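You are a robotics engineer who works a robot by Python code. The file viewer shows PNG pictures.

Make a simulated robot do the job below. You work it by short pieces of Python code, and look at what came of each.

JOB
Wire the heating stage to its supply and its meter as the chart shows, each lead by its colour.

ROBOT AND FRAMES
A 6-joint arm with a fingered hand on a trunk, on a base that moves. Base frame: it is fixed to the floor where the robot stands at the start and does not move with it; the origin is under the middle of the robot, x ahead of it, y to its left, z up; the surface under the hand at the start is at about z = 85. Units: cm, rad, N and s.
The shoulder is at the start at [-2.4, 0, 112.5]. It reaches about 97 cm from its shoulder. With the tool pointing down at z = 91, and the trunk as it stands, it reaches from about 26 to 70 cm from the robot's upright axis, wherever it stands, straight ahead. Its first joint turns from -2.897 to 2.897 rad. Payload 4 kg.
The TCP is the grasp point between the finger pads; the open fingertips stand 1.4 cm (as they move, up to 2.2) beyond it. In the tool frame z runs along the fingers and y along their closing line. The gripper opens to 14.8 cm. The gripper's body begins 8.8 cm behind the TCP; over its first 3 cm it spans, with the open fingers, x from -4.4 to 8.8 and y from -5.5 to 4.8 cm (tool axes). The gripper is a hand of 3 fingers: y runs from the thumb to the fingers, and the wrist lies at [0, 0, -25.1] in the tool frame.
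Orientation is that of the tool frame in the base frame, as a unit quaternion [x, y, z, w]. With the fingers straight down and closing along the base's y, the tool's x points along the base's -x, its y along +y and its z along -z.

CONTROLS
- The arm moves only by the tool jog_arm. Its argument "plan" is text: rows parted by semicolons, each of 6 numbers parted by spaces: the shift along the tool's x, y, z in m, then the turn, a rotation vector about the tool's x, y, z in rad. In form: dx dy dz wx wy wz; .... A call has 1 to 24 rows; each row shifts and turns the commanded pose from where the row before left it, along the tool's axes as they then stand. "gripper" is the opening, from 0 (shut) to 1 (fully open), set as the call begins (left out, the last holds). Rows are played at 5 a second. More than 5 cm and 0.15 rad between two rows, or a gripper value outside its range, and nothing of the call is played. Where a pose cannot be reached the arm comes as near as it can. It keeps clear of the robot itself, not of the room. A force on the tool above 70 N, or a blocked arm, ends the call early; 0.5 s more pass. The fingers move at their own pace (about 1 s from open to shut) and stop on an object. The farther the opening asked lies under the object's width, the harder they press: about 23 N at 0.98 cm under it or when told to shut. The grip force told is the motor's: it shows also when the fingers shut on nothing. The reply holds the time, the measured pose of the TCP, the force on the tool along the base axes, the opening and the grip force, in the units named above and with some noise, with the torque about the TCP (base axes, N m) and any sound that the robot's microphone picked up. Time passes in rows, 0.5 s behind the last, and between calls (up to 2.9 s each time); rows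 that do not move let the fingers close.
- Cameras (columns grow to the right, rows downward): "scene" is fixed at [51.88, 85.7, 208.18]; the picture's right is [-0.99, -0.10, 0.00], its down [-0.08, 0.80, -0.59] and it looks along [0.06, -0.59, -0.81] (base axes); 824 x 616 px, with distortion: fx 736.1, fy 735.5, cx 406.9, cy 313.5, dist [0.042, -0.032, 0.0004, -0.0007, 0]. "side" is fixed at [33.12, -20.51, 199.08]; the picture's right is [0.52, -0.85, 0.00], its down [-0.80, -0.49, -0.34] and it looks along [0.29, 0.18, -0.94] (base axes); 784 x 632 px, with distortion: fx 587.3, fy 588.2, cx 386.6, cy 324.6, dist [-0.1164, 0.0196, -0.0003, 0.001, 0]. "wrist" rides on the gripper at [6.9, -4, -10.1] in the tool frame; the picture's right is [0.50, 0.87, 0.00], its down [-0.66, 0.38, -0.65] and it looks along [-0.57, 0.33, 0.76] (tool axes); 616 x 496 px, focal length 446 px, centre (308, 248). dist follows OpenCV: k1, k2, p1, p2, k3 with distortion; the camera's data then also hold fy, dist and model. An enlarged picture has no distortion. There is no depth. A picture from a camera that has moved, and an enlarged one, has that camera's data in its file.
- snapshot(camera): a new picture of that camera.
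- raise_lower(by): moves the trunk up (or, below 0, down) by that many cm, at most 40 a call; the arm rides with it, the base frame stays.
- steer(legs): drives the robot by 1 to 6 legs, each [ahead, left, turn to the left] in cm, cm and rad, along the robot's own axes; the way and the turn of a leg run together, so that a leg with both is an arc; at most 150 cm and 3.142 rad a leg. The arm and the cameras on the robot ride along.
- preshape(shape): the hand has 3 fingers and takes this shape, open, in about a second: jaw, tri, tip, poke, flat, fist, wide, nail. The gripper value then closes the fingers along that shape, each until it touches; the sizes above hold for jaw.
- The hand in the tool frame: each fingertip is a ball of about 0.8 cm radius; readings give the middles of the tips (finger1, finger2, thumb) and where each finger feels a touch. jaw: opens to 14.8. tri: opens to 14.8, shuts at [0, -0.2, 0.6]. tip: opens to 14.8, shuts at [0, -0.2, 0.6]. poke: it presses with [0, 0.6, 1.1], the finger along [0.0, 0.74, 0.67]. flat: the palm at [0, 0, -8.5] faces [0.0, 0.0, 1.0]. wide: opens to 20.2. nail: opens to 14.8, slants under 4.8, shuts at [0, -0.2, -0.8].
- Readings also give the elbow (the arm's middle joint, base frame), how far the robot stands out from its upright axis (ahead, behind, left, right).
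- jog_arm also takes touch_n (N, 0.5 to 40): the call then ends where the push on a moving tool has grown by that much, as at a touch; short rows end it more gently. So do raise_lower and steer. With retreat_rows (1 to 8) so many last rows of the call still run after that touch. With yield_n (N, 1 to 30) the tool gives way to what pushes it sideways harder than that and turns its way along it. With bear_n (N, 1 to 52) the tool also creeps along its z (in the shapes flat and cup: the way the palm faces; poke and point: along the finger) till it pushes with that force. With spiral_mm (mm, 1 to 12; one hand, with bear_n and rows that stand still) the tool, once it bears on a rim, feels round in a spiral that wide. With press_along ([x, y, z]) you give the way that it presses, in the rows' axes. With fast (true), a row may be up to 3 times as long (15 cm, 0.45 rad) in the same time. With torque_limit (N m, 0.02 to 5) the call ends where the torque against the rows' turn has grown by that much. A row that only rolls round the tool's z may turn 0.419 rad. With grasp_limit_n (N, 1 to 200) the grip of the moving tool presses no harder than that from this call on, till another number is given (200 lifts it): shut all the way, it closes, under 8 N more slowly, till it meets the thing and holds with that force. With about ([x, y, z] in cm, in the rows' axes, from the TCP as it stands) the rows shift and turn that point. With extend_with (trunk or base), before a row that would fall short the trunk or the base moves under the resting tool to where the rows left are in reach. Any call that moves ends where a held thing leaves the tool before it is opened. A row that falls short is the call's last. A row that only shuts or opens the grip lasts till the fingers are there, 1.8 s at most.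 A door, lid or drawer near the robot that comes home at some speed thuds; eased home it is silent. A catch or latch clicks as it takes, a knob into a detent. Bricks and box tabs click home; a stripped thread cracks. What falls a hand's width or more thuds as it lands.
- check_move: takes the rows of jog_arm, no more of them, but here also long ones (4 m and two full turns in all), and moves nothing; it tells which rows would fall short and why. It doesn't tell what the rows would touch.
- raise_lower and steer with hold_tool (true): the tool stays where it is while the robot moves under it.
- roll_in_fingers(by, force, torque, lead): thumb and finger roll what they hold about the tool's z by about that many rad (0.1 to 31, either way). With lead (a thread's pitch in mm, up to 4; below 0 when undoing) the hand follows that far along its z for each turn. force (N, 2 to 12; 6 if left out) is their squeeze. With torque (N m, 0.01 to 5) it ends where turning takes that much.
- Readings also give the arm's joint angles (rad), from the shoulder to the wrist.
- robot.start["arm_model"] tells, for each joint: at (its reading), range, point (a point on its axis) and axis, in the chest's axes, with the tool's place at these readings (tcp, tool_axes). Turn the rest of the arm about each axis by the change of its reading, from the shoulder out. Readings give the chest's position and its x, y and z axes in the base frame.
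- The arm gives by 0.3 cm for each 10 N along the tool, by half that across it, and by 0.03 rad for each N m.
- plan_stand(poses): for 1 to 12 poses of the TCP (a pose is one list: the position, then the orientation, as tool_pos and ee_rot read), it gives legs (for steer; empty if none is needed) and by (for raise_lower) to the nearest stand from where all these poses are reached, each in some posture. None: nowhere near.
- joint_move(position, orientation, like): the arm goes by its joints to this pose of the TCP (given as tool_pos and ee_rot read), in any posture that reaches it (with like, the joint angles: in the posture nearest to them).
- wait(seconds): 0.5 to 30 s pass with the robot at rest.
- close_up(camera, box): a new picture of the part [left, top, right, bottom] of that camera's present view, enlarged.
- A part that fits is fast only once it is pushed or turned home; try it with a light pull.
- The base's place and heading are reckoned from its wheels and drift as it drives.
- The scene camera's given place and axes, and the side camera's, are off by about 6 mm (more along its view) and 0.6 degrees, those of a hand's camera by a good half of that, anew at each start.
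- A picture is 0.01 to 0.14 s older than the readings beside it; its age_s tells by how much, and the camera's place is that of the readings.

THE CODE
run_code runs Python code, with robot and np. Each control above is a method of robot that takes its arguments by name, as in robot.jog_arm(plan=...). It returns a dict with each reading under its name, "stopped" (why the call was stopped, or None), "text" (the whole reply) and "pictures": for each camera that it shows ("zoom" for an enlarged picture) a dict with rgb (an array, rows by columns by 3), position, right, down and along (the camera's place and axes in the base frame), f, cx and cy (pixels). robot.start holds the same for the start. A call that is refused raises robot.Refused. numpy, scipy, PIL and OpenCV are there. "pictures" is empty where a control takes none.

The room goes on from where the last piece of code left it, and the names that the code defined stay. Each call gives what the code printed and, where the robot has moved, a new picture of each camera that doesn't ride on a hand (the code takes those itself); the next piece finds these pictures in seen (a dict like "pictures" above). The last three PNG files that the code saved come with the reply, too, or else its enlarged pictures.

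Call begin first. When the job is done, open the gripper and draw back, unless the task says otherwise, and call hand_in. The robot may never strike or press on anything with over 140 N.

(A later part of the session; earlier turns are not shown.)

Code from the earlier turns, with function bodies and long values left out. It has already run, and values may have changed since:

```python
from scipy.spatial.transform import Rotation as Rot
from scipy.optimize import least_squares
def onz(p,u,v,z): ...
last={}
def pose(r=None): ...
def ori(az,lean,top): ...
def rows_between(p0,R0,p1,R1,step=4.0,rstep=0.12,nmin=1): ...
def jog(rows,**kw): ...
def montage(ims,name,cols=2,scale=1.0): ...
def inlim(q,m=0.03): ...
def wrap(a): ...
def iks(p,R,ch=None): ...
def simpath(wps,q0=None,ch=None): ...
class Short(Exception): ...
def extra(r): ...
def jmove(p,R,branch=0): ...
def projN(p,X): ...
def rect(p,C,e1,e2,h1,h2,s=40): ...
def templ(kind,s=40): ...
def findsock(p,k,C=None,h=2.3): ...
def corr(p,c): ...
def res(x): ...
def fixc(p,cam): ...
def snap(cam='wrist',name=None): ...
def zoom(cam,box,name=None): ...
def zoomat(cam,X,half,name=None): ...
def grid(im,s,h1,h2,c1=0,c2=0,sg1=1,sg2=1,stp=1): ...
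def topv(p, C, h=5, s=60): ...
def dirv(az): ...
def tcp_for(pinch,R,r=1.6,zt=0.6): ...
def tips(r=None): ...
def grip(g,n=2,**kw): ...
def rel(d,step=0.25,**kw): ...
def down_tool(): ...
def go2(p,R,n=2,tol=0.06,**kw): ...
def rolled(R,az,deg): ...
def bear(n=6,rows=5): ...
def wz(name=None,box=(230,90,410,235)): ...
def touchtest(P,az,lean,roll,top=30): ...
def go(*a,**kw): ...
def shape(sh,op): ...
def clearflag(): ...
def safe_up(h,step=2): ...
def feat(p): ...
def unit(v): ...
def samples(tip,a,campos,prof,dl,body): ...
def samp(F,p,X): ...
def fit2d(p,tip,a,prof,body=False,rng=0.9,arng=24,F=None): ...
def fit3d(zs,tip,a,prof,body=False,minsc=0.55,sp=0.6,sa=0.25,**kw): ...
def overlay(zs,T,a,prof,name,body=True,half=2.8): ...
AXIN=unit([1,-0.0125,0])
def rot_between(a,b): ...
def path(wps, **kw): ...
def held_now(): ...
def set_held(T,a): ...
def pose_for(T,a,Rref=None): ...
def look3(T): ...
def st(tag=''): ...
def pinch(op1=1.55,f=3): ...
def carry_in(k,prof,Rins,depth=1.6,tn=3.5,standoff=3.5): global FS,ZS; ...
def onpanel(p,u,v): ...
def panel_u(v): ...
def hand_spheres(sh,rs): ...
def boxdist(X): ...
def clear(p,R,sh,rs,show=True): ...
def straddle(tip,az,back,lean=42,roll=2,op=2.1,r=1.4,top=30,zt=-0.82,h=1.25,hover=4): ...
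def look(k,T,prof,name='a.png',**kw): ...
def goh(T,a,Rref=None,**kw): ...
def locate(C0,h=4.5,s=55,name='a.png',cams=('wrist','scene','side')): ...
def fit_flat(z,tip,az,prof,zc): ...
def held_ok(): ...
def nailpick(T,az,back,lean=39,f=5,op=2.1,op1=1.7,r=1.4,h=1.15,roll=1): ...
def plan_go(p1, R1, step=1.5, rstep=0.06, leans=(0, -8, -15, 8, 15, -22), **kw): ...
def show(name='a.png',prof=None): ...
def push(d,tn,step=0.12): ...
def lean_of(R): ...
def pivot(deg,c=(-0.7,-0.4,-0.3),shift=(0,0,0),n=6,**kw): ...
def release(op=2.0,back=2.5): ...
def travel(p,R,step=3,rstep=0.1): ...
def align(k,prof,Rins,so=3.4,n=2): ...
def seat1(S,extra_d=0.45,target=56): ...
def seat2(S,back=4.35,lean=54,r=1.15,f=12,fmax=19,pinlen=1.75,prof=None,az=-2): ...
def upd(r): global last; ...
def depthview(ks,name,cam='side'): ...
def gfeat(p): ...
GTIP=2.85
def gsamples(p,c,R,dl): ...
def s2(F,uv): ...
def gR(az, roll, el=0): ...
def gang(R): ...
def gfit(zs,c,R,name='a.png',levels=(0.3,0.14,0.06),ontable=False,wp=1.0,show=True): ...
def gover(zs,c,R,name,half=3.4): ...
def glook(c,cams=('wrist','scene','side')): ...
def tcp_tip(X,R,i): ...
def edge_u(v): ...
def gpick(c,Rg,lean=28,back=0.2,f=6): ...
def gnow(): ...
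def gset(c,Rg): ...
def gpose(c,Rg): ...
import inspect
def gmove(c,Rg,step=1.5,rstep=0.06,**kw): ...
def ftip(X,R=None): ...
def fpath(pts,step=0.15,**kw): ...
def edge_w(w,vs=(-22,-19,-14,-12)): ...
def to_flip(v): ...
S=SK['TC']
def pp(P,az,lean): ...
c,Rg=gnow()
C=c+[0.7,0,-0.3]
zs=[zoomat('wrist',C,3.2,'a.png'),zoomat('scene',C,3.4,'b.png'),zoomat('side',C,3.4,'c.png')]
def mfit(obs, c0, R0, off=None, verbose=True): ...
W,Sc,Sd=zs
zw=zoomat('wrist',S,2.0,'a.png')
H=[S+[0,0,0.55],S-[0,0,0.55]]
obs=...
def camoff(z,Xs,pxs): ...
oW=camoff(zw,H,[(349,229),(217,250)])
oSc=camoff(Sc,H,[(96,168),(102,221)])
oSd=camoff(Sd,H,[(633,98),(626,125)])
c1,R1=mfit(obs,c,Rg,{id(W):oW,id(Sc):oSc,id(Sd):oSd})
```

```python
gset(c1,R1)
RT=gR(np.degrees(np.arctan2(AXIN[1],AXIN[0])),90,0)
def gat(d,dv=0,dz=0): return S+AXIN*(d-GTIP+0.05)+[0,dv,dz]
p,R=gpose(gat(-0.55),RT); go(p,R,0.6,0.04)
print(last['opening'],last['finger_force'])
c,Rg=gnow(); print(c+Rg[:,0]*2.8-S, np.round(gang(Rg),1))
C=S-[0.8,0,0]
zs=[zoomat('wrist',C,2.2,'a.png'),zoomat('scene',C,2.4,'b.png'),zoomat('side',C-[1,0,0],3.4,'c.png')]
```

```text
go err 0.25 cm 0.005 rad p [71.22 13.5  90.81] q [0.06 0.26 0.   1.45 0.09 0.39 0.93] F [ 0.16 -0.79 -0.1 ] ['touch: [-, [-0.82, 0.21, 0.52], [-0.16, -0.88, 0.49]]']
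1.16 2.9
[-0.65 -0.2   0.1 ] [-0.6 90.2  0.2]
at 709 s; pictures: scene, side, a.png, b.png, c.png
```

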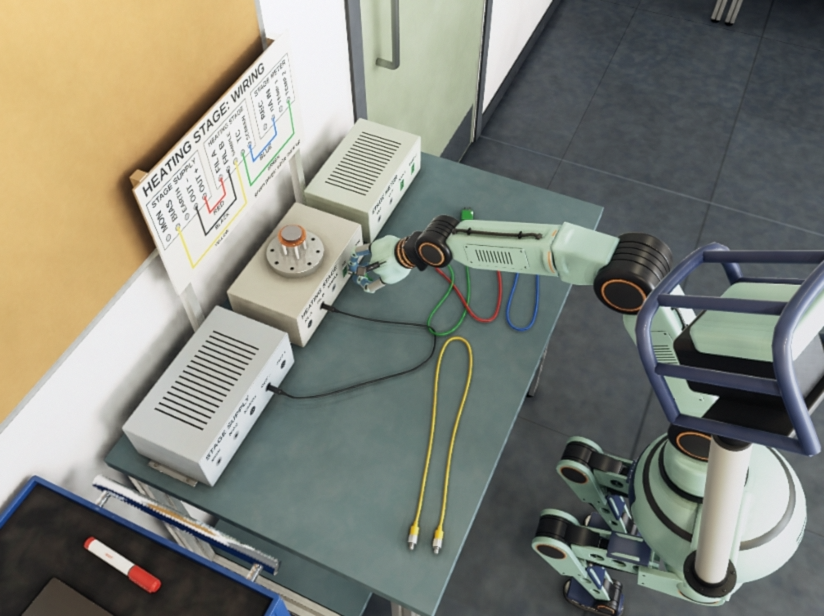

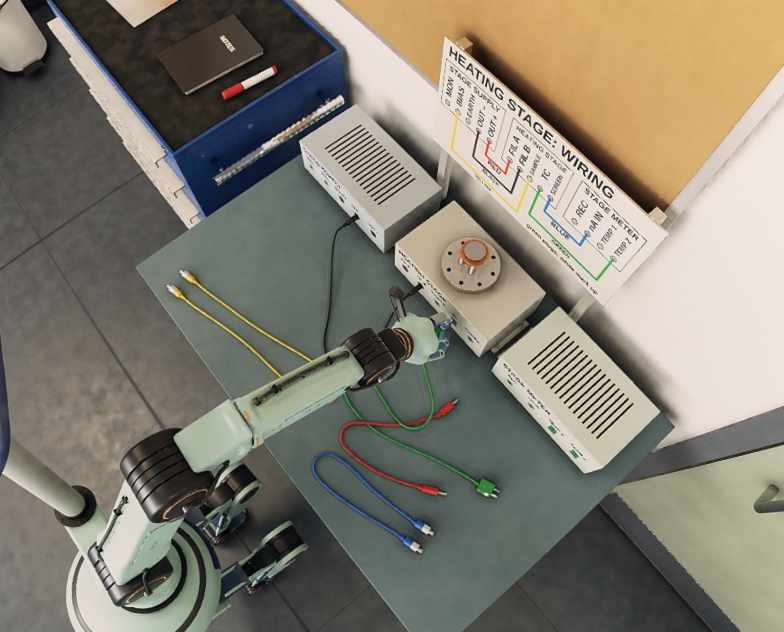

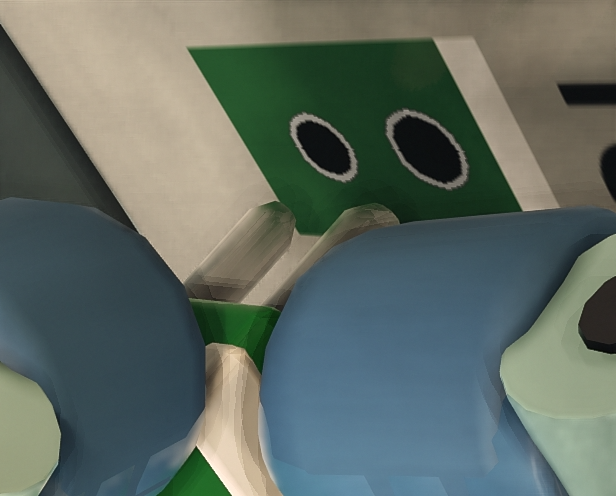

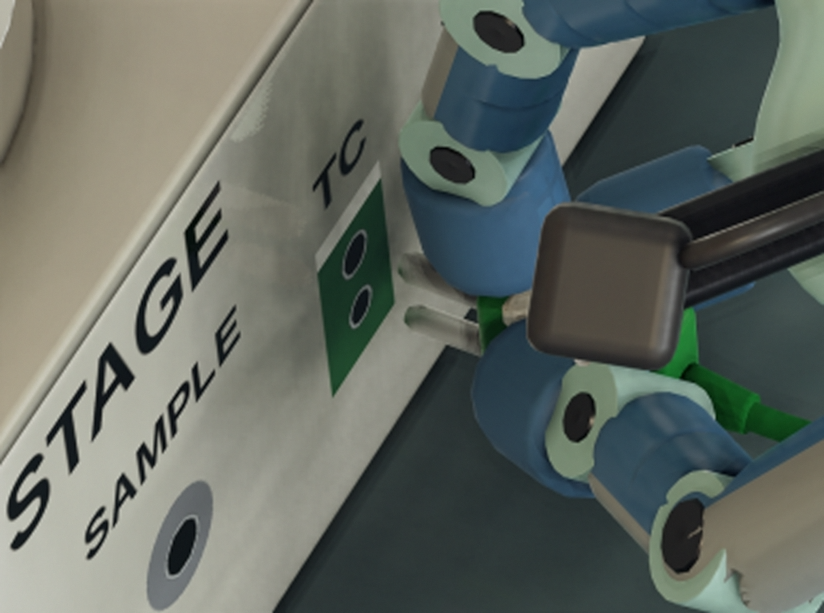

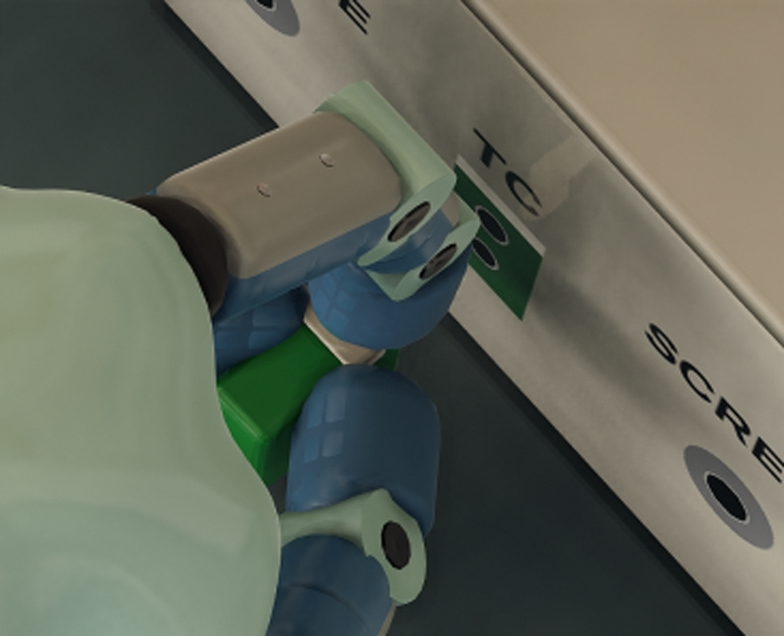

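```python
W,Sc,Sd=zs
oW=camoff(W,H,[(427,149),(323,147)]); oSc=camoff(Sc,H,[(355,254),(360,306)]); oSd=camoff(Sd,H,[(491,224),(484,252)])
obs=[(W,(2.75,-0.55,0),(279,211),1),(Sc,(2.8,-0.55,0),(405,316),1),(Sc,(2.8,0.55,0),(399,267),1),(W,(2.75,0.55,0),(377,215),0.5),
(Sd,(-1.31,1.16,-0.56),(218,383),1),(Sd,(-1.31,1.16,0.56),(264,434),1),(Sd,(-1.31,-1.16,0.56),(263,480),1),
(W,(1.31,1.16,-0.56),(272,312),1),(Sc,(1.31,1.16,-0.56),(483,302),1),(Sc,(1.35,-0.55,0),(480,341),0.7),(Sc,(-2.4,0,0),(755,414),0.7)]
c2,R2=mfit(obs,c,Rg,{id(W):oW,id(Sc):oSc,id(Sd):oSd})
print(c2+R2[:,0]*2.8-S, oW, W['position']-S)
```

```text
c [71.16 13.56 89.1 ] az,roll,el [ 0.6 90.   1. ] res [ 0.03 -0.06 -0.07 -0.03 -0.05 -0.06  0.03 -0.02 -0.09 -0.    0.03  0.09 -0.12  0.18  0.02 -0.07 -0.11 -0.04  0.16  0.07 -0.06 -0.02]
[-0.67  0.09  0.25] [ 0.14  0.12 -0.04] [-8.06  7.22 11.74]
at 709 s; pictures: none, as the robot has not moved
```

```python
p,R=pose()
path([(p+AXIN*0.35+[0,0.02,-0.14],R,0.2,0.03),(p+AXIN*1.45+[0,0.02,-0.14],R,0.12,0.03)],touch_n=2.5)
print(last['stopped'],pose()[0]-p,last['force'],last['opening'],last['finger_force'],[l for l in last['text'].split('\n') if 'touch' in l or 'heard' in l])
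zs=[zoomat('wrist',C,2.2,'a.png'),zoomat('scene',C,2.4,'b.png')]
```

```text
stopped in row 11: the force on the tool changed by as much as was asked; the commanded pose now lies on the row's line, as far along as the tool got [ 1.12 -0.16 -0.12] [-1.5, 0.3, -0.2] 1.15 3.3 ['touch: [-, [-0.73, 0.26, 0.43], [-0.18, -0.88, 0.54]]']
at 711 s; pictures: scene, side, a.png, b.png
```

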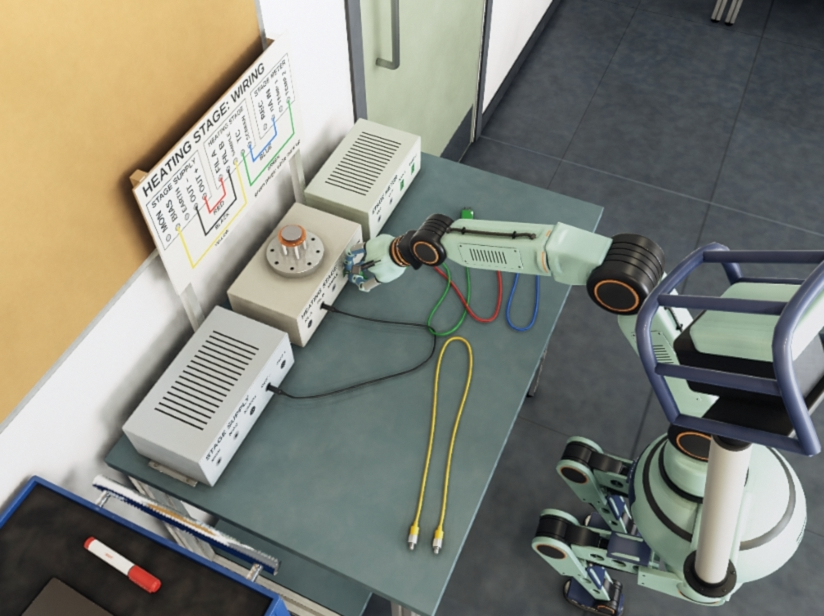

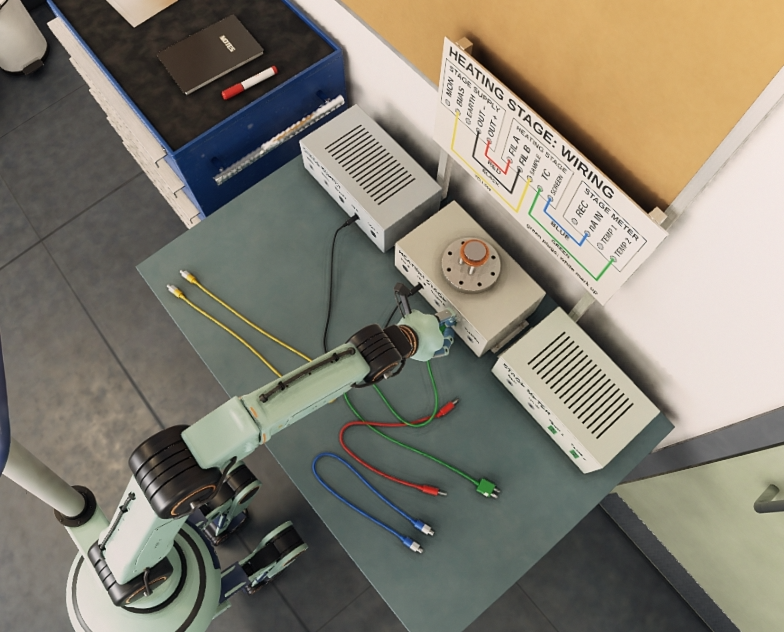

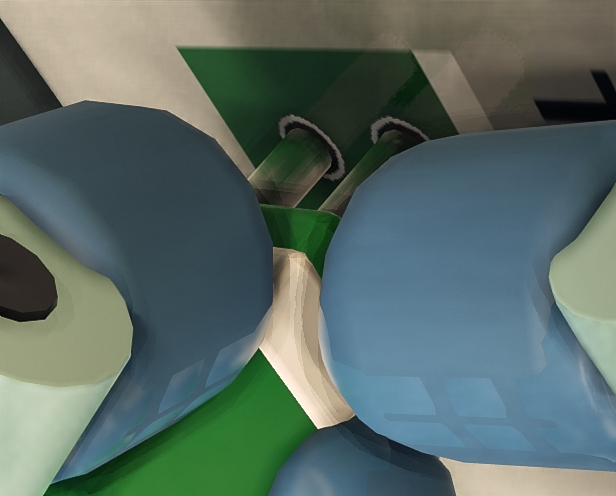

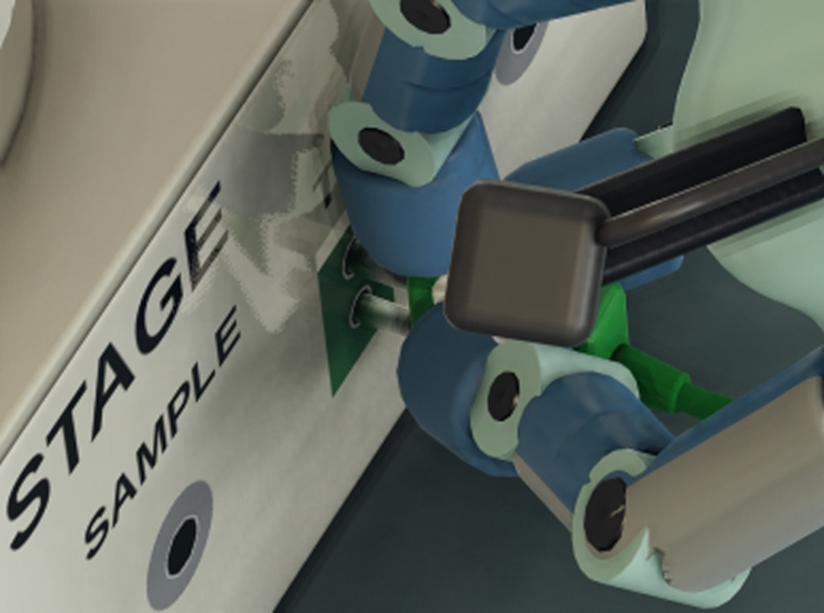

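```python
def tl_(): return [l for l in last['text'].split('\n') if 'touch' in l or 'heard' in l]
p,R=pose()
path([(p+AXIN*0.4+[0,0.05,-0.08],R,0.1,0.03)],touch_n=4)
print(last['stopped'],pose()[0]-p,last['force'],last['opening'],last['finger_force'],tl_(),tips())
zs=[zoomat('wrist',C,2.2,'a.png'),zoomat('scene',C,2.4,'b.png')]
```

```text
None [ 0.29  0.3  -0.03] [-3.1, 1.3, 1.0] 1.05 3.5 ['touch: [[0.31, 0.17, 0.86], [-0.81, 0.21, 0.49], [-0.25, -0.94, 0.5]]'] [[73.51 13.62 90.9 ]
 [72.47 12.54 89.83]
 [72.54 14.63 89.86]]
at 713 s; pictures: scene, side, a.png, b.png
```

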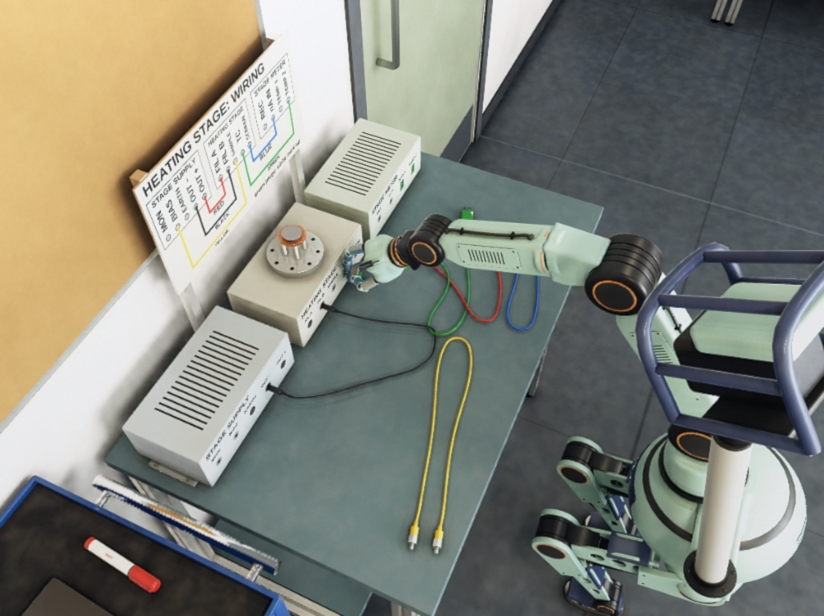

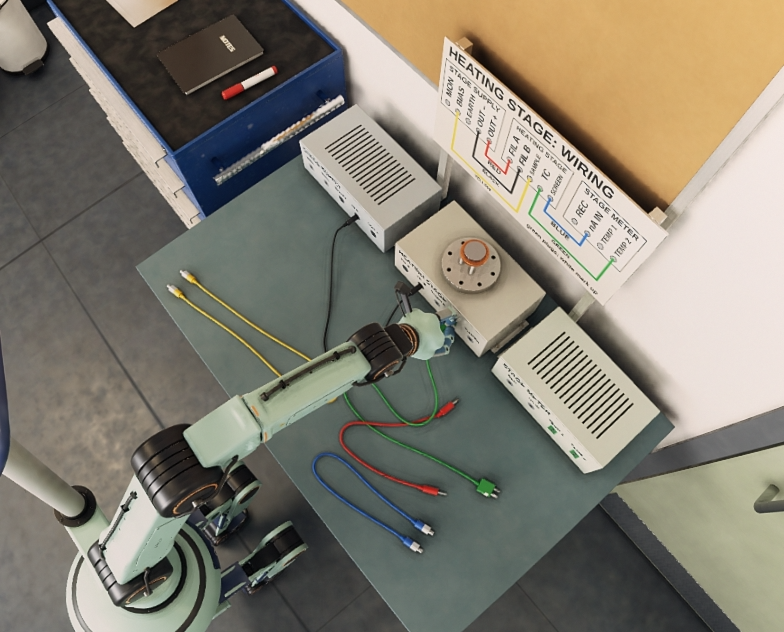

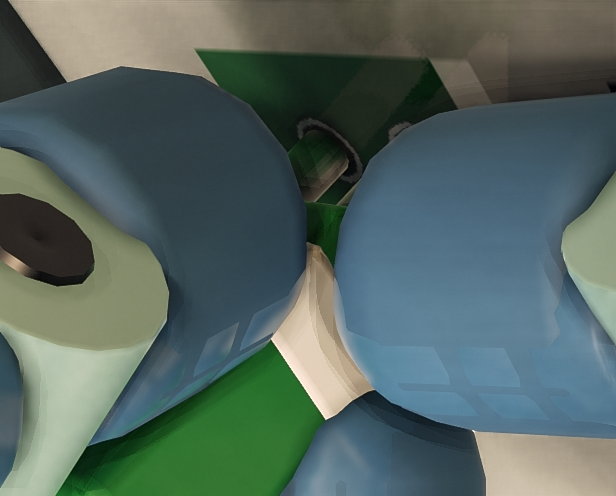

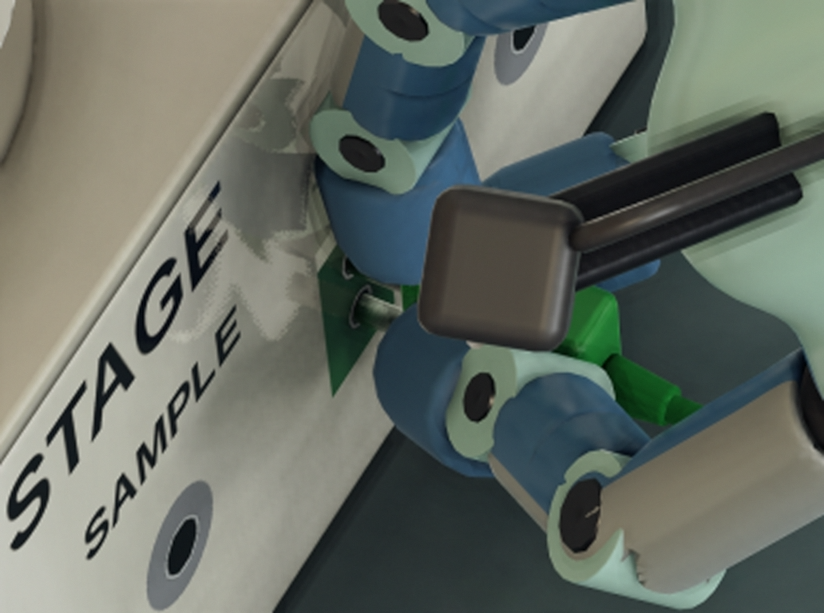

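```python
p,R=pose()
jog(rows_between(p,R,p-AXIN*0.15,R,0.15,0.03)+[np.zeros(6)],gripper=1.8/14.8) if 0 else None
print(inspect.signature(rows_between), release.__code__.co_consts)
release(1.85,2.0)
print(pose()[0]-p,last['force'],last['opening'],tl_(),tips())
zs=[zoomat('wrist',C-[1,0,0],3.2,'a.png'),zoomat('scene',C-[1,0,0],3.4,'b.png'),zoomat('side',C-[1,0,0],3.4,'c.png')]
```

```text
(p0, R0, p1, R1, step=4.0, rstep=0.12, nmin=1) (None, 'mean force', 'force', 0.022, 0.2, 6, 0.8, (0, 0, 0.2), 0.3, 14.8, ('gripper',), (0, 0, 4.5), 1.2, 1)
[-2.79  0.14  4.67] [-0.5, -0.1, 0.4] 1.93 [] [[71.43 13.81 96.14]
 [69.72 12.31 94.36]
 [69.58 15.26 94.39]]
at 716 s; pictures: scene, side, a.png, b.png, c.png
```

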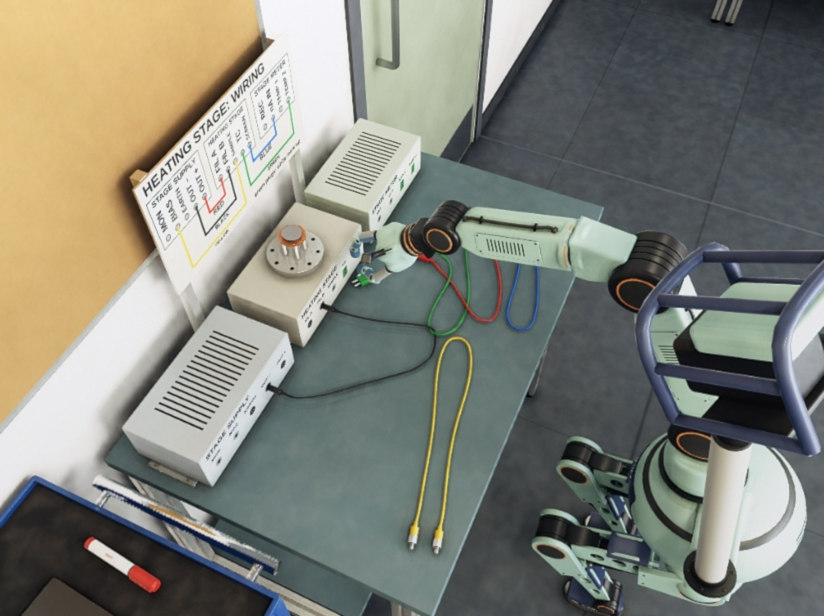

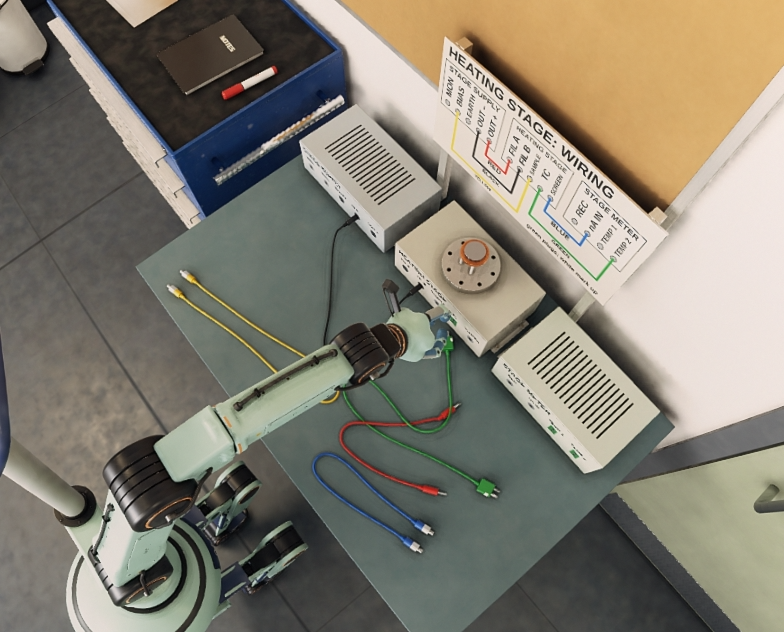

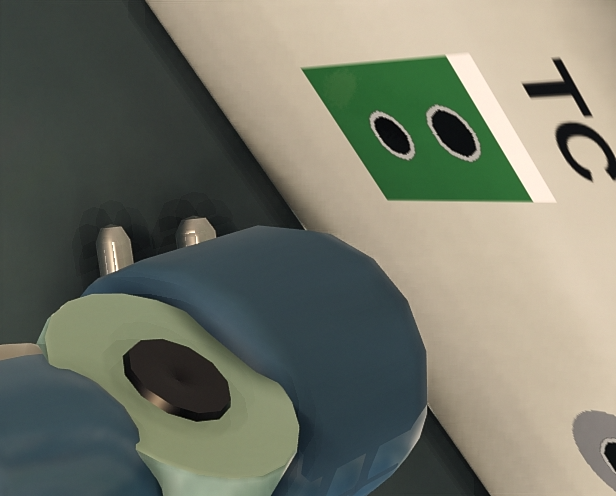

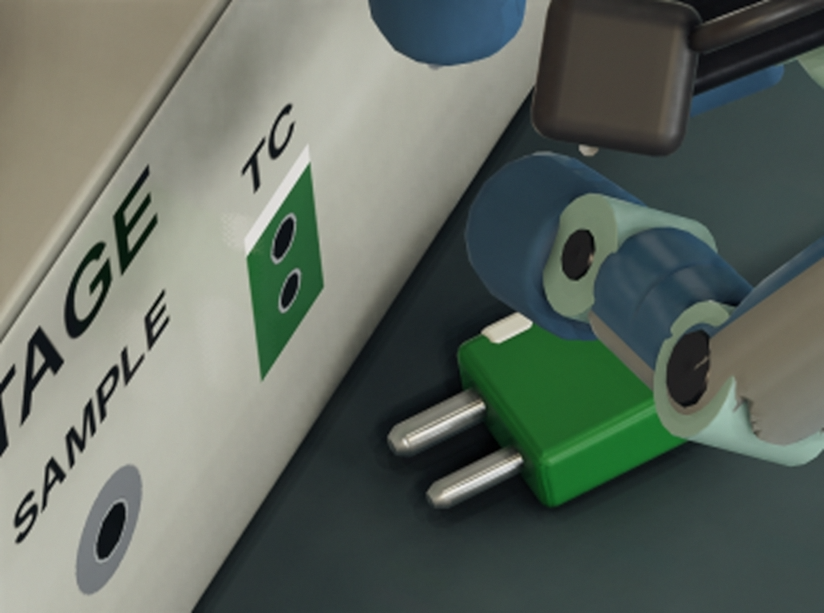

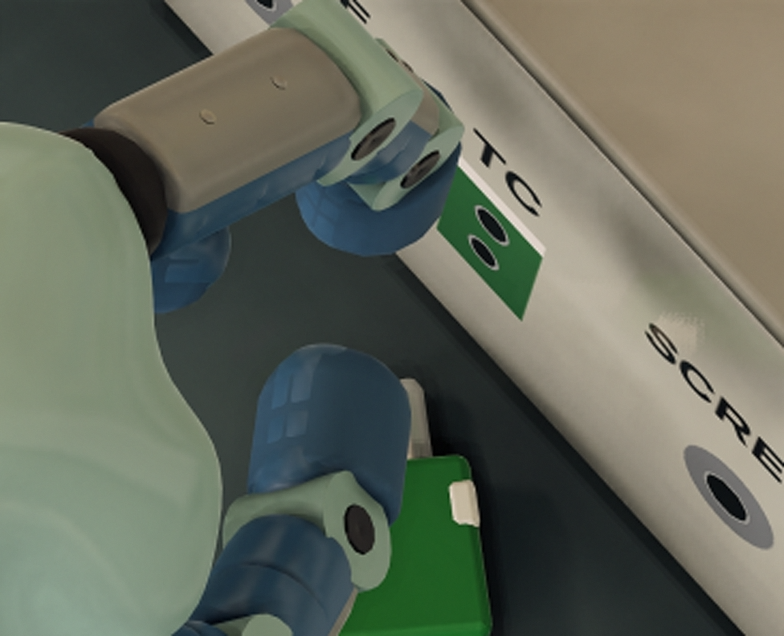

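```python
p,R=pose()
RG=ori(35,28,30)
go(p+[-3,0,2],R,1.5,0.05)
travel(tcp_for(np.array([68.5,10.5,92.5]),RG,2.3,0.6),RG)
grip(6/14.8,2)
GC=np.array([70.5,11.3,85.6]); zs=glook(GC); montage(zs,'b.png',cols=3,scale=0.8)
print(last['joint angles'] if 'joint angles' in last else last.keys())
```

```text
go err 0.15 cm 0.002 rad p [66.96 13.7  97.29] q [0.07 0.11 0.   1.51 0.08 0.48 0.94] F [-0.54 -0.92  0.1 ] []
path rate 0.08 dl 0
grip 5.99 0.0 [[3.17, 1.86, 0.64], [-3.23, 1.94, 0.64], [0.09, -3.74, 0.56]] F [-0.17  0.02  0.2 ] []
[0.243, 0.489, 0.0, 0.862, 0.44, 1.239, 0.141]
at 720 s; pictures: scene, side, b.png
```

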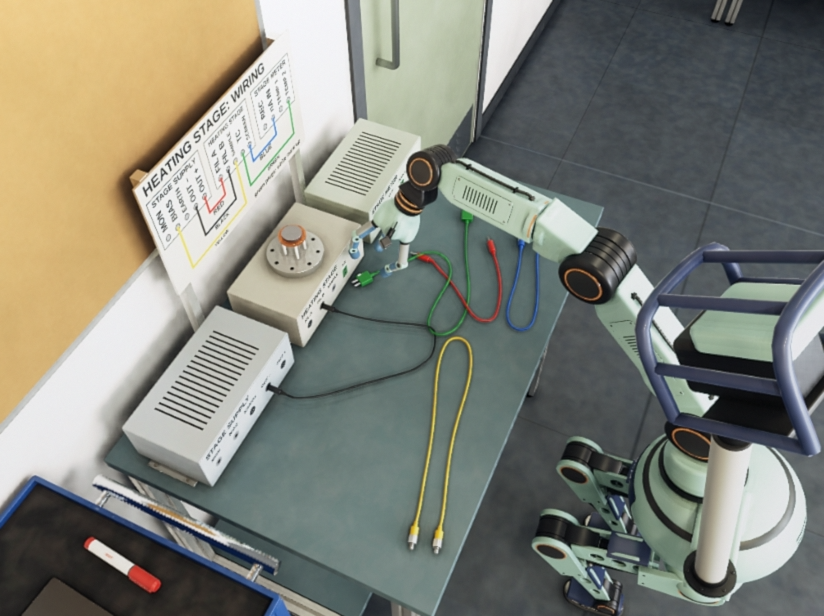

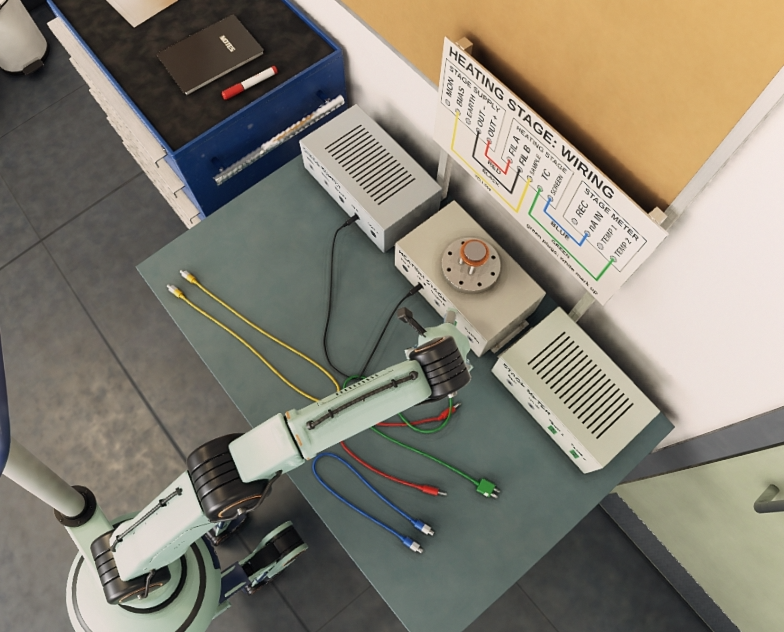

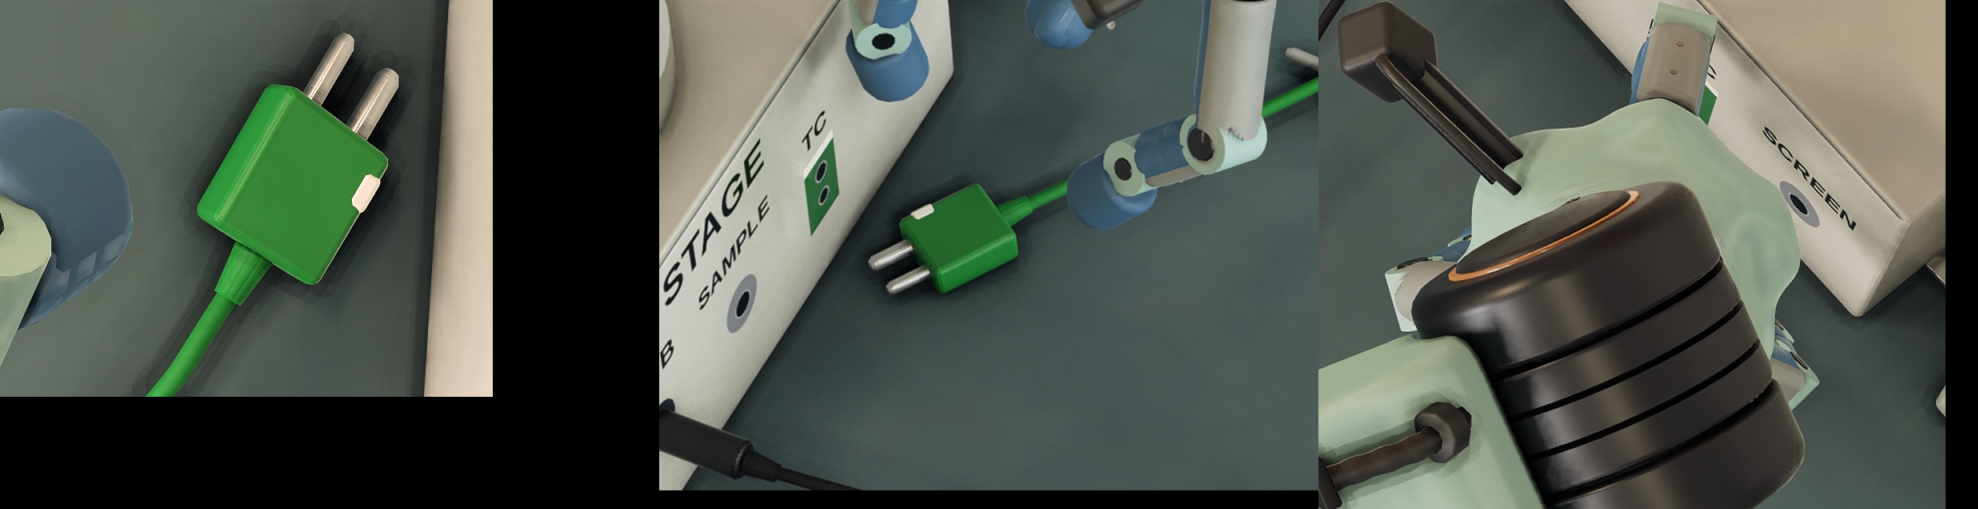

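```python
c,Rg,sc=gfit(zs[:2],np.array([71.0,12.3,85.6]),gR(60,0),'a.png',ontable=True)
GC,GRg=c,Rg
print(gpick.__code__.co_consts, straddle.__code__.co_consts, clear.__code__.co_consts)
az=gang(Rg)[0]
for lean in (28,35):
    R=ori(az,lean,30); p=tcp_for(GC+[0,0,0.3],R,2.3,-0.82)
    clear(p,R,'nail',[2.7,2.7,2.7]); print(iks(p,R))
```

```text
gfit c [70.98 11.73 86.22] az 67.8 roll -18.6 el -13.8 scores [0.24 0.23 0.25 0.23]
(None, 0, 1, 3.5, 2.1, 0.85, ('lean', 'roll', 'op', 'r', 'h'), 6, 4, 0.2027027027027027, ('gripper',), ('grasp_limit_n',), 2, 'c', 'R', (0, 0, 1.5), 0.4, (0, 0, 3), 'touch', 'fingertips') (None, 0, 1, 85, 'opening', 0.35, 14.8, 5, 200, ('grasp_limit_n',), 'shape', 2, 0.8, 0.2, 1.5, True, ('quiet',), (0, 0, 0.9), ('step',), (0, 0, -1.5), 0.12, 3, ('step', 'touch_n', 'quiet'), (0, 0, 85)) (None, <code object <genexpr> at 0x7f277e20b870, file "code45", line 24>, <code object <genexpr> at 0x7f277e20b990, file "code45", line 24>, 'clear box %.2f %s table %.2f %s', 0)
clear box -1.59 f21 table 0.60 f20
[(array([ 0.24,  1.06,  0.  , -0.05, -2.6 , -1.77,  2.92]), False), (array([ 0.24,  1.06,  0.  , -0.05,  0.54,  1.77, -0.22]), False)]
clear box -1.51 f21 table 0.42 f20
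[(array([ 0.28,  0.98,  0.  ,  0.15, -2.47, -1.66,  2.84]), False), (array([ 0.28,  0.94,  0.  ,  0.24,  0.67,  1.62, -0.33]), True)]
at 720 s; pictures: a.png
```

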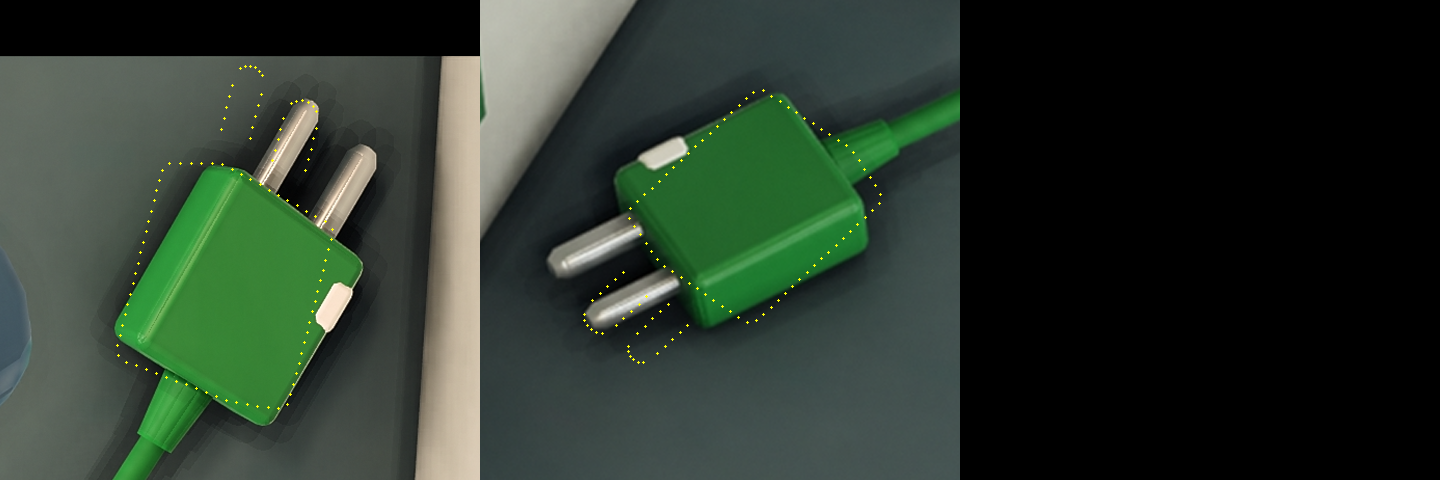

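```python
def gseed(z,p1,p2,pr):
    a=onz(z,*p1,85.6); b=onz(z,*p2,85.6); r=onz(z,*pr,85.6); m=(a+b)/2; d=unit(m-r)
    az=np.degrees(np.arctan2(d[1],d[0])); c=m-d*2.8; print('seed',c,az,np.linalg.norm(m-r)); return c,gR(az,0)
c,Rg=gseed(zs[0],(432,46),(489,90),(285,371))
c,Rg,sc=gfit(zs[:2],c,Rg,'a.png',levels=(0.14,0.06),ontable=True)
GC,GRg=c,Rg
az=gang(Rg)[0]
for daz in (0,-10,-20):
  for lean in (28,35):
    R=ori(az+daz,lean,30); p=tcp_for(GC+[0,0,0.3],R,2.3,-0.82)
    print(az+daz,lean,end=' '); clear(p,R,'nail',[2.7,2.7,2.7]); print([ (np.round(q,2).tolist(),ok) for q,ok in iks(p,R) if q[5]>0])
```

```text
seed [71.34 11.4  85.6 ] 56.558382058182744 5.086409066944414
gfit c [71.29 11.52 85.78] az 52.7 roll 3.7 el -5.3 scores [0.61 0.71 0.5  0.58]
52.66391729053725 28 clear box -0.96 f11 table 0.15 f20
[([0.22, 0.74, 0.0, 0.61, 0.51, 1.36, -0.14], True)]
52.66391729053725 35 clear box -0.45 f11 table -0.02 f20
[([0.26, 0.68, 0.0, 0.78, 0.66, 1.25, -0.27], True)]
42.66391729053725 28 clear box -1.69 f11 table 0.15 f20
[([0.21, 0.65, 0.0, 0.78, 0.47, 1.2, -0.0], True)]
42.66391729053725 35 clear box -1.07 f11 table -0.02 f20
[([0.24, 0.59, 0.0, 0.94, 0.63, 1.08, -0.15], True)]
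32.66391729053725 28 clear box -2.29 f11 table 0.15 f20
[([0.19, 0.59, 0.0, 0.89, 0.42, 1.08, 0.17], True)]
32.66391729053725 35 clear box -1.58 f11 table -0.02 f20
[([0.22, 0.53, 0.0, 1.06, 0.59, 0.93, 0.01], True)]
at 720 s; pictures: a.png
```

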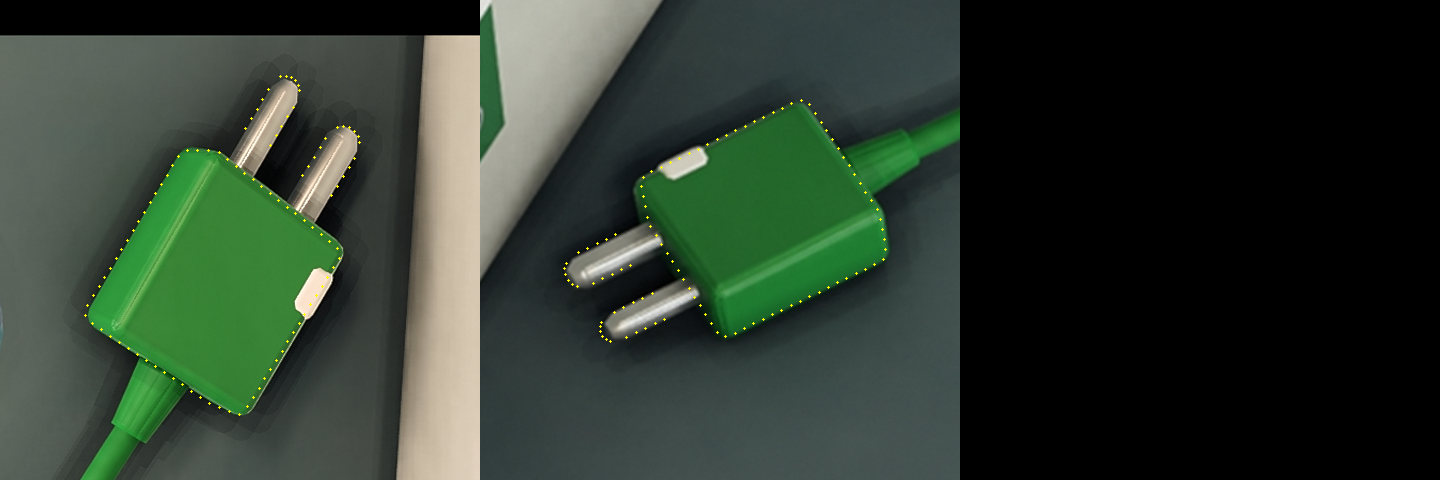

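```python
GC=np.array([71.31,11.47,85.6]); GRg=gR(54.5,0); az=54.5
for lean in (38,42,46):
  for back in (0.4,0.7):
    R=ori(az,lean,30); p=tcp_for(GC-dirv(az)*back+[0,0,0.5],R,2.1,-0.82)
    print(lean,back,end=' '); clear(p,R,'nail',[2.2,2.6,2.6])
import dis
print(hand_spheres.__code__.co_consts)
dis.dis(gpick)
```

```text
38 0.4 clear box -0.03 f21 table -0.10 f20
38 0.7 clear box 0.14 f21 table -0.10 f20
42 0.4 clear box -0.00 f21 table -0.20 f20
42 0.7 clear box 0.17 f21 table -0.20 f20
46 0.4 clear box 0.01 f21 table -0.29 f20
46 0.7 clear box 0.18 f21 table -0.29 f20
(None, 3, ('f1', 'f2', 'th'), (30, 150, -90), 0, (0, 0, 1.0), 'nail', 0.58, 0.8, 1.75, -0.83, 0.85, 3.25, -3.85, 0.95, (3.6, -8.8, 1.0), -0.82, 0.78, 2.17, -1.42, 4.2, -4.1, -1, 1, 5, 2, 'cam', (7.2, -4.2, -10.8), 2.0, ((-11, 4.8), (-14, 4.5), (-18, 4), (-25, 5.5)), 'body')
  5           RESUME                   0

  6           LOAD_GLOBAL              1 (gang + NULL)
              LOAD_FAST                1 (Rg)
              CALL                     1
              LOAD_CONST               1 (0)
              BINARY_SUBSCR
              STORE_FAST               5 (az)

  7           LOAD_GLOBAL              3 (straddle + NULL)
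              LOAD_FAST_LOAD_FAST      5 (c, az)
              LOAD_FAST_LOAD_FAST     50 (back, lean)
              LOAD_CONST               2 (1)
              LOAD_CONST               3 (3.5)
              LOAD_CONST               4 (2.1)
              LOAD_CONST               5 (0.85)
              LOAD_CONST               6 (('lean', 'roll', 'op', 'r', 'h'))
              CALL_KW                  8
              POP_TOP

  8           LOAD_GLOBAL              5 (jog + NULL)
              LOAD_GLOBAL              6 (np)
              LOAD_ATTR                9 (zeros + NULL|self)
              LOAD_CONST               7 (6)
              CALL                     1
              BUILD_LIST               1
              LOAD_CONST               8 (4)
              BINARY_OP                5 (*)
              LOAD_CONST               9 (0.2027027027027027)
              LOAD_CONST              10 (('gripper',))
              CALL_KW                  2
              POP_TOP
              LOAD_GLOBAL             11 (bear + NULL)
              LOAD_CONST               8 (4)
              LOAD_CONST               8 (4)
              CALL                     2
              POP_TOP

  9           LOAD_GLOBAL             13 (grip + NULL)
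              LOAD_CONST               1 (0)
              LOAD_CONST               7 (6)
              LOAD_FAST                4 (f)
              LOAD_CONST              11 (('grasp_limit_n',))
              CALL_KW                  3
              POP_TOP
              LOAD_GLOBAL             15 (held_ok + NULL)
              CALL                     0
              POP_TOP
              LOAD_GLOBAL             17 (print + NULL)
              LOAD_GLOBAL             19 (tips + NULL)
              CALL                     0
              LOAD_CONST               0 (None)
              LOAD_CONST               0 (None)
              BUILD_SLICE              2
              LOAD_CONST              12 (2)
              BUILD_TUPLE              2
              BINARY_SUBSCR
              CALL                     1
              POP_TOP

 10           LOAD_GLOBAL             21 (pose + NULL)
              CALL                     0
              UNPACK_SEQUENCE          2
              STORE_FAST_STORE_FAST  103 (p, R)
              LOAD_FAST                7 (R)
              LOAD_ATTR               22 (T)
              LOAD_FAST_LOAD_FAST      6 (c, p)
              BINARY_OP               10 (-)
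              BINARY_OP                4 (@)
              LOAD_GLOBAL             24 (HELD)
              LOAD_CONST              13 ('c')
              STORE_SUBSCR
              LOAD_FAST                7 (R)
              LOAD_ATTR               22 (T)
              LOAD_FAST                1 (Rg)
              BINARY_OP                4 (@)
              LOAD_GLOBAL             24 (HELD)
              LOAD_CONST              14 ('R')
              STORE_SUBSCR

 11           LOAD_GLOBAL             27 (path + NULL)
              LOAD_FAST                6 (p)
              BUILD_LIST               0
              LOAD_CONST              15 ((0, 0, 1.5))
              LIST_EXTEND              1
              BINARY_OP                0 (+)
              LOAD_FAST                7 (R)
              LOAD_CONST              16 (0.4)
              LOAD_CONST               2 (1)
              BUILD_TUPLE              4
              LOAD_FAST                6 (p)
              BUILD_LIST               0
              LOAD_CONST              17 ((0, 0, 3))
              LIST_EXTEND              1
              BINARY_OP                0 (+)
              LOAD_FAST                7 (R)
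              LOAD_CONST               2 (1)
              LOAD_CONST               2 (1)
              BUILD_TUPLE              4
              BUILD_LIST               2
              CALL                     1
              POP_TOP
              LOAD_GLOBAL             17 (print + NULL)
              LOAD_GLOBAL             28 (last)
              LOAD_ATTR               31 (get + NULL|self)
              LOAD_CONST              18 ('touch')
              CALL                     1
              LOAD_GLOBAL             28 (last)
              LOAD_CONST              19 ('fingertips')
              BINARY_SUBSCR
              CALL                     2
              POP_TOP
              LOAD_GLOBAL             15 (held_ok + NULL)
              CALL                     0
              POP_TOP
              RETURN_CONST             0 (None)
at 720 s; pictures: none, as the robot has not moved
```

```python
import io,contextlib
best=[]
for daz in (-8,-4,0):
 for lean in (36,40,44):
  for roll in (-5,-2,1):
    R=rolled(ori(az+daz,lean,30),az+daz,roll); p=tcp_for(GC-dirv(az)*0.65+[0,0,0.55],R,2.1,-0.82)
    with contextlib.redirect_stdout(io.StringIO()) as f: r=clear(p,R,'nail',[2.3,2.6,2.6])
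    print(daz,lean,roll,f.getvalue().strip())
dis.dis(straddle)
```

```text
-8 36 -5 clear box 0.25 f10 table -0.36 th0
-8 36 -2 clear box 0.05 f11 table -0.14 th0
-8 36 1 clear box -0.23 f11 table -0.07 f20
-8 40 -5 clear box 0.45 f10 table -0.46 th0
-8 40 -2 clear box 0.30 f10 table -0.24 th0
-8 40 1 clear box 0.11 f11 table -0.17 f20
-8 44 -5 clear box 0.66 f10 table -0.55 th0
-8 44 -2 clear box 0.50 f10 table -0.34 th0
-8 44 1 clear box 0.34 f10 table -0.27 f20
-4 36 -5 clear box 0.47 f20 table -0.36 th0
-4 36 -2 clear box 0.28 f11 table -0.14 th0
-4 36 1 clear box -0.01 f11 table -0.07 f20
-4 40 -5 clear box 0.45 f20 table -0.46 th0
-4 40 -2 clear box 0.46 f20 table -0.24 th0
-4 40 1 clear box 0.30 f11 table -0.17 f20
-4 44 -5 clear box 0.43 f20 table -0.55 th0
-4 44 -2 clear box 0.43 f20 table -0.34 th0
-4 44 1 clear box 0.45 f20 table -0.27 f20
0 36 -5 clear box 0.18 f21 table -0.36 th0
0 36 -2 clear box 0.12 f21 table -0.14 th0
0 36 1 clear box 0.08 f21 table -0.07 f20
0 40 -5 clear box 0.19 f21 table -0.46 th0
0 40 -2 clear box 0.15 f21 table -0.24 th0
0 40 1 clear box 0.12 f21 table -0.17 f20
0 44 -5 clear box 0.17 f20 table -0.55 th0
0 44 -2 clear box 0.16 f21 table -0.34 th0
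0 44 1 clear box 0.14 f21 table -0.27 f20
  4           RESUME                   0

  5           LOAD_GLOBAL              1 (rolled + NULL)
              LOAD_GLOBAL              3 (ori + NULL)
              LOAD_FAST_LOAD_FAST     19 (az, lean)
              LOAD_FAST                7 (top)
              CALL                     3
              LOAD_FAST_LOAD_FAST     20 (az, roll)
              CALL                     3
              STORE_FAST              11 (R)
              LOAD_GLOBAL              4 (np)
              LOAD_ATTR                7 (array + NULL|self)
              LOAD_FAST                0 (tip)
              LOAD_CONST               1 (0)
              BINARY_SUBSCR
              LOAD_FAST                0 (tip)
              LOAD_CONST               2 (1)
              BINARY_SUBSCR
              LOAD_CONST               3 (85)
              LOAD_FAST                9 (h)
              BINARY_OP                0 (+)
              BUILD_LIST               3
              CALL                     1
              LOAD_FAST                2 (back)
              LOAD_GLOBAL              9 (dirv + NULL)
              LOAD_FAST                1 (az)
              CALL                     1
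              BINARY_OP                5 (*)
              BINARY_OP               10 (-)
              STORE_FAST              12 (pin)

  6           LOAD_GLOBAL             11 (abs + NULL)
              LOAD_GLOBAL             12 (last)
              LOAD_CONST               4 ('opening')
              BINARY_SUBSCR
              LOAD_FAST                5 (op)
              BINARY_OP               10 (-)
              CALL                     1
              LOAD_CONST               5 (0.35)
              COMPARE_OP             148 (bool(>))
              POP_JUMP_IF_FALSE       14 (to L1)
              LOAD_GLOBAL             15 (grip + NULL)
              LOAD_FAST                5 (op)
              LOAD_CONST               6 (14.8)
              BINARY_OP               11 (/)
              LOAD_CONST               7 (5)
              LOAD_CONST               8 (200)
              LOAD_CONST               9 (('grasp_limit_n',))
              CALL_KW                  3
              POP_TOP

  7   L1:     LOAD_GLOBAL             17 (tcp_for + NULL)
              LOAD_FAST_LOAD_FAST    203 (pin, R)
              LOAD_FAST_LOAD_FAST    104 (r, zt)
              CALL                     4
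              STORE_FAST              13 (p)

  8           LOAD_GLOBAL             19 (clear + NULL)
              LOAD_FAST_LOAD_FAST    219 (p, R)
              LOAD_GLOBAL             12 (last)
              LOAD_CONST              10 ('shape')
              BINARY_SUBSCR
              LOAD_FAST                5 (op)
              LOAD_CONST              11 (2)
              BINARY_OP               11 (/)
              LOAD_CONST              12 (0.8)
              BINARY_OP                0 (+)
              CALL                     4
              UNPACK_SEQUENCE          2
              STORE_FAST_STORE_FAST  239 (b, _)
              LOAD_FAST               14 (b)
              LOAD_CONST              13 (0.2)
              COMPARE_OP             148 (bool(>))
              POP_JUMP_IF_TRUE         2 (to L2)
              LOAD_ASSERTION_ERROR
              RAISE_VARARGS            1

  9   L2:     LOAD_GLOBAL             21 (go + NULL)
              LOAD_FAST               13 (p)
              LOAD_CONST               1 (0)
              LOAD_CONST               1 (0)
              LOAD_FAST               10 (hover)
              BUILD_LIST               3
              BINARY_OP                0 (+)
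              LOAD_FAST               14 (b)
              LOAD_CONST              14 (1.5)
              COMPARE_OP              18 (bool(<))
              POP_JUMP_IF_FALSE       14 (to L3)
              LOAD_CONST              14 (1.5)
              LOAD_GLOBAL              9 (dirv + NULL)
              LOAD_FAST                1 (az)
              CALL                     1
              BINARY_OP                5 (*)
              JUMP_FORWARD             1 (to L4)
      L3:     LOAD_CONST               1 (0)
      L4:     BINARY_OP               10 (-)
              LOAD_FAST               11 (R)
              LOAD_CONST              15 (True)
              LOAD_CONST              16 (('quiet',))
              CALL_KW                  3
              POP_TOP

 10           LOAD_GLOBAL             23 (go2 + NULL)
              LOAD_FAST               13 (p)
              BUILD_LIST               0
              LOAD_CONST              17 ((0, 0, 0.9))
              LIST_EXTEND              1
              BINARY_OP                0 (+)
              LOAD_FAST               11 (R)
              LOAD_CONST              14 (1.5)
              LOAD_CONST              18 (('step',))
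              CALL_KW                  3
              POP_TOP

 11           LOAD_GLOBAL             25 (rel + NULL)
              BUILD_LIST               0
              LOAD_CONST              19 ((0, 0, -1.5))
              LIST_EXTEND              1
              LOAD_CONST              20 (0.12)
              LOAD_CONST              21 (3)
              LOAD_CONST              15 (True)
              LOAD_CONST              22 (('step', 'touch_n', 'quiet'))
              CALL_KW                  4
              STORE_FAST              16 (r_)
              LOAD_GLOBAL             27 (print + NULL)
              LOAD_GLOBAL             29 (tips + NULL)
              CALL                     0
              BUILD_LIST               0
              LOAD_CONST              23 ((0, 0, 85))
              LIST_EXTEND              1
              BINARY_OP               10 (-)
              LOAD_GLOBAL             31 (extra + NULL)
              LOAD_FAST               16 (r_)
              CALL                     1
              LOAD_CONST               0 (None)
              LOAD_CONST               2 (1)
              BINARY_SLICE
              CALL                     2
              POP_TOP
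              LOAD_FAST_LOAD_FAST    203 (pin, R)
              BUILD_TUPLE              2
              RETURN_VALUE
at 720 s; pictures: none, as the robot has not moved
```

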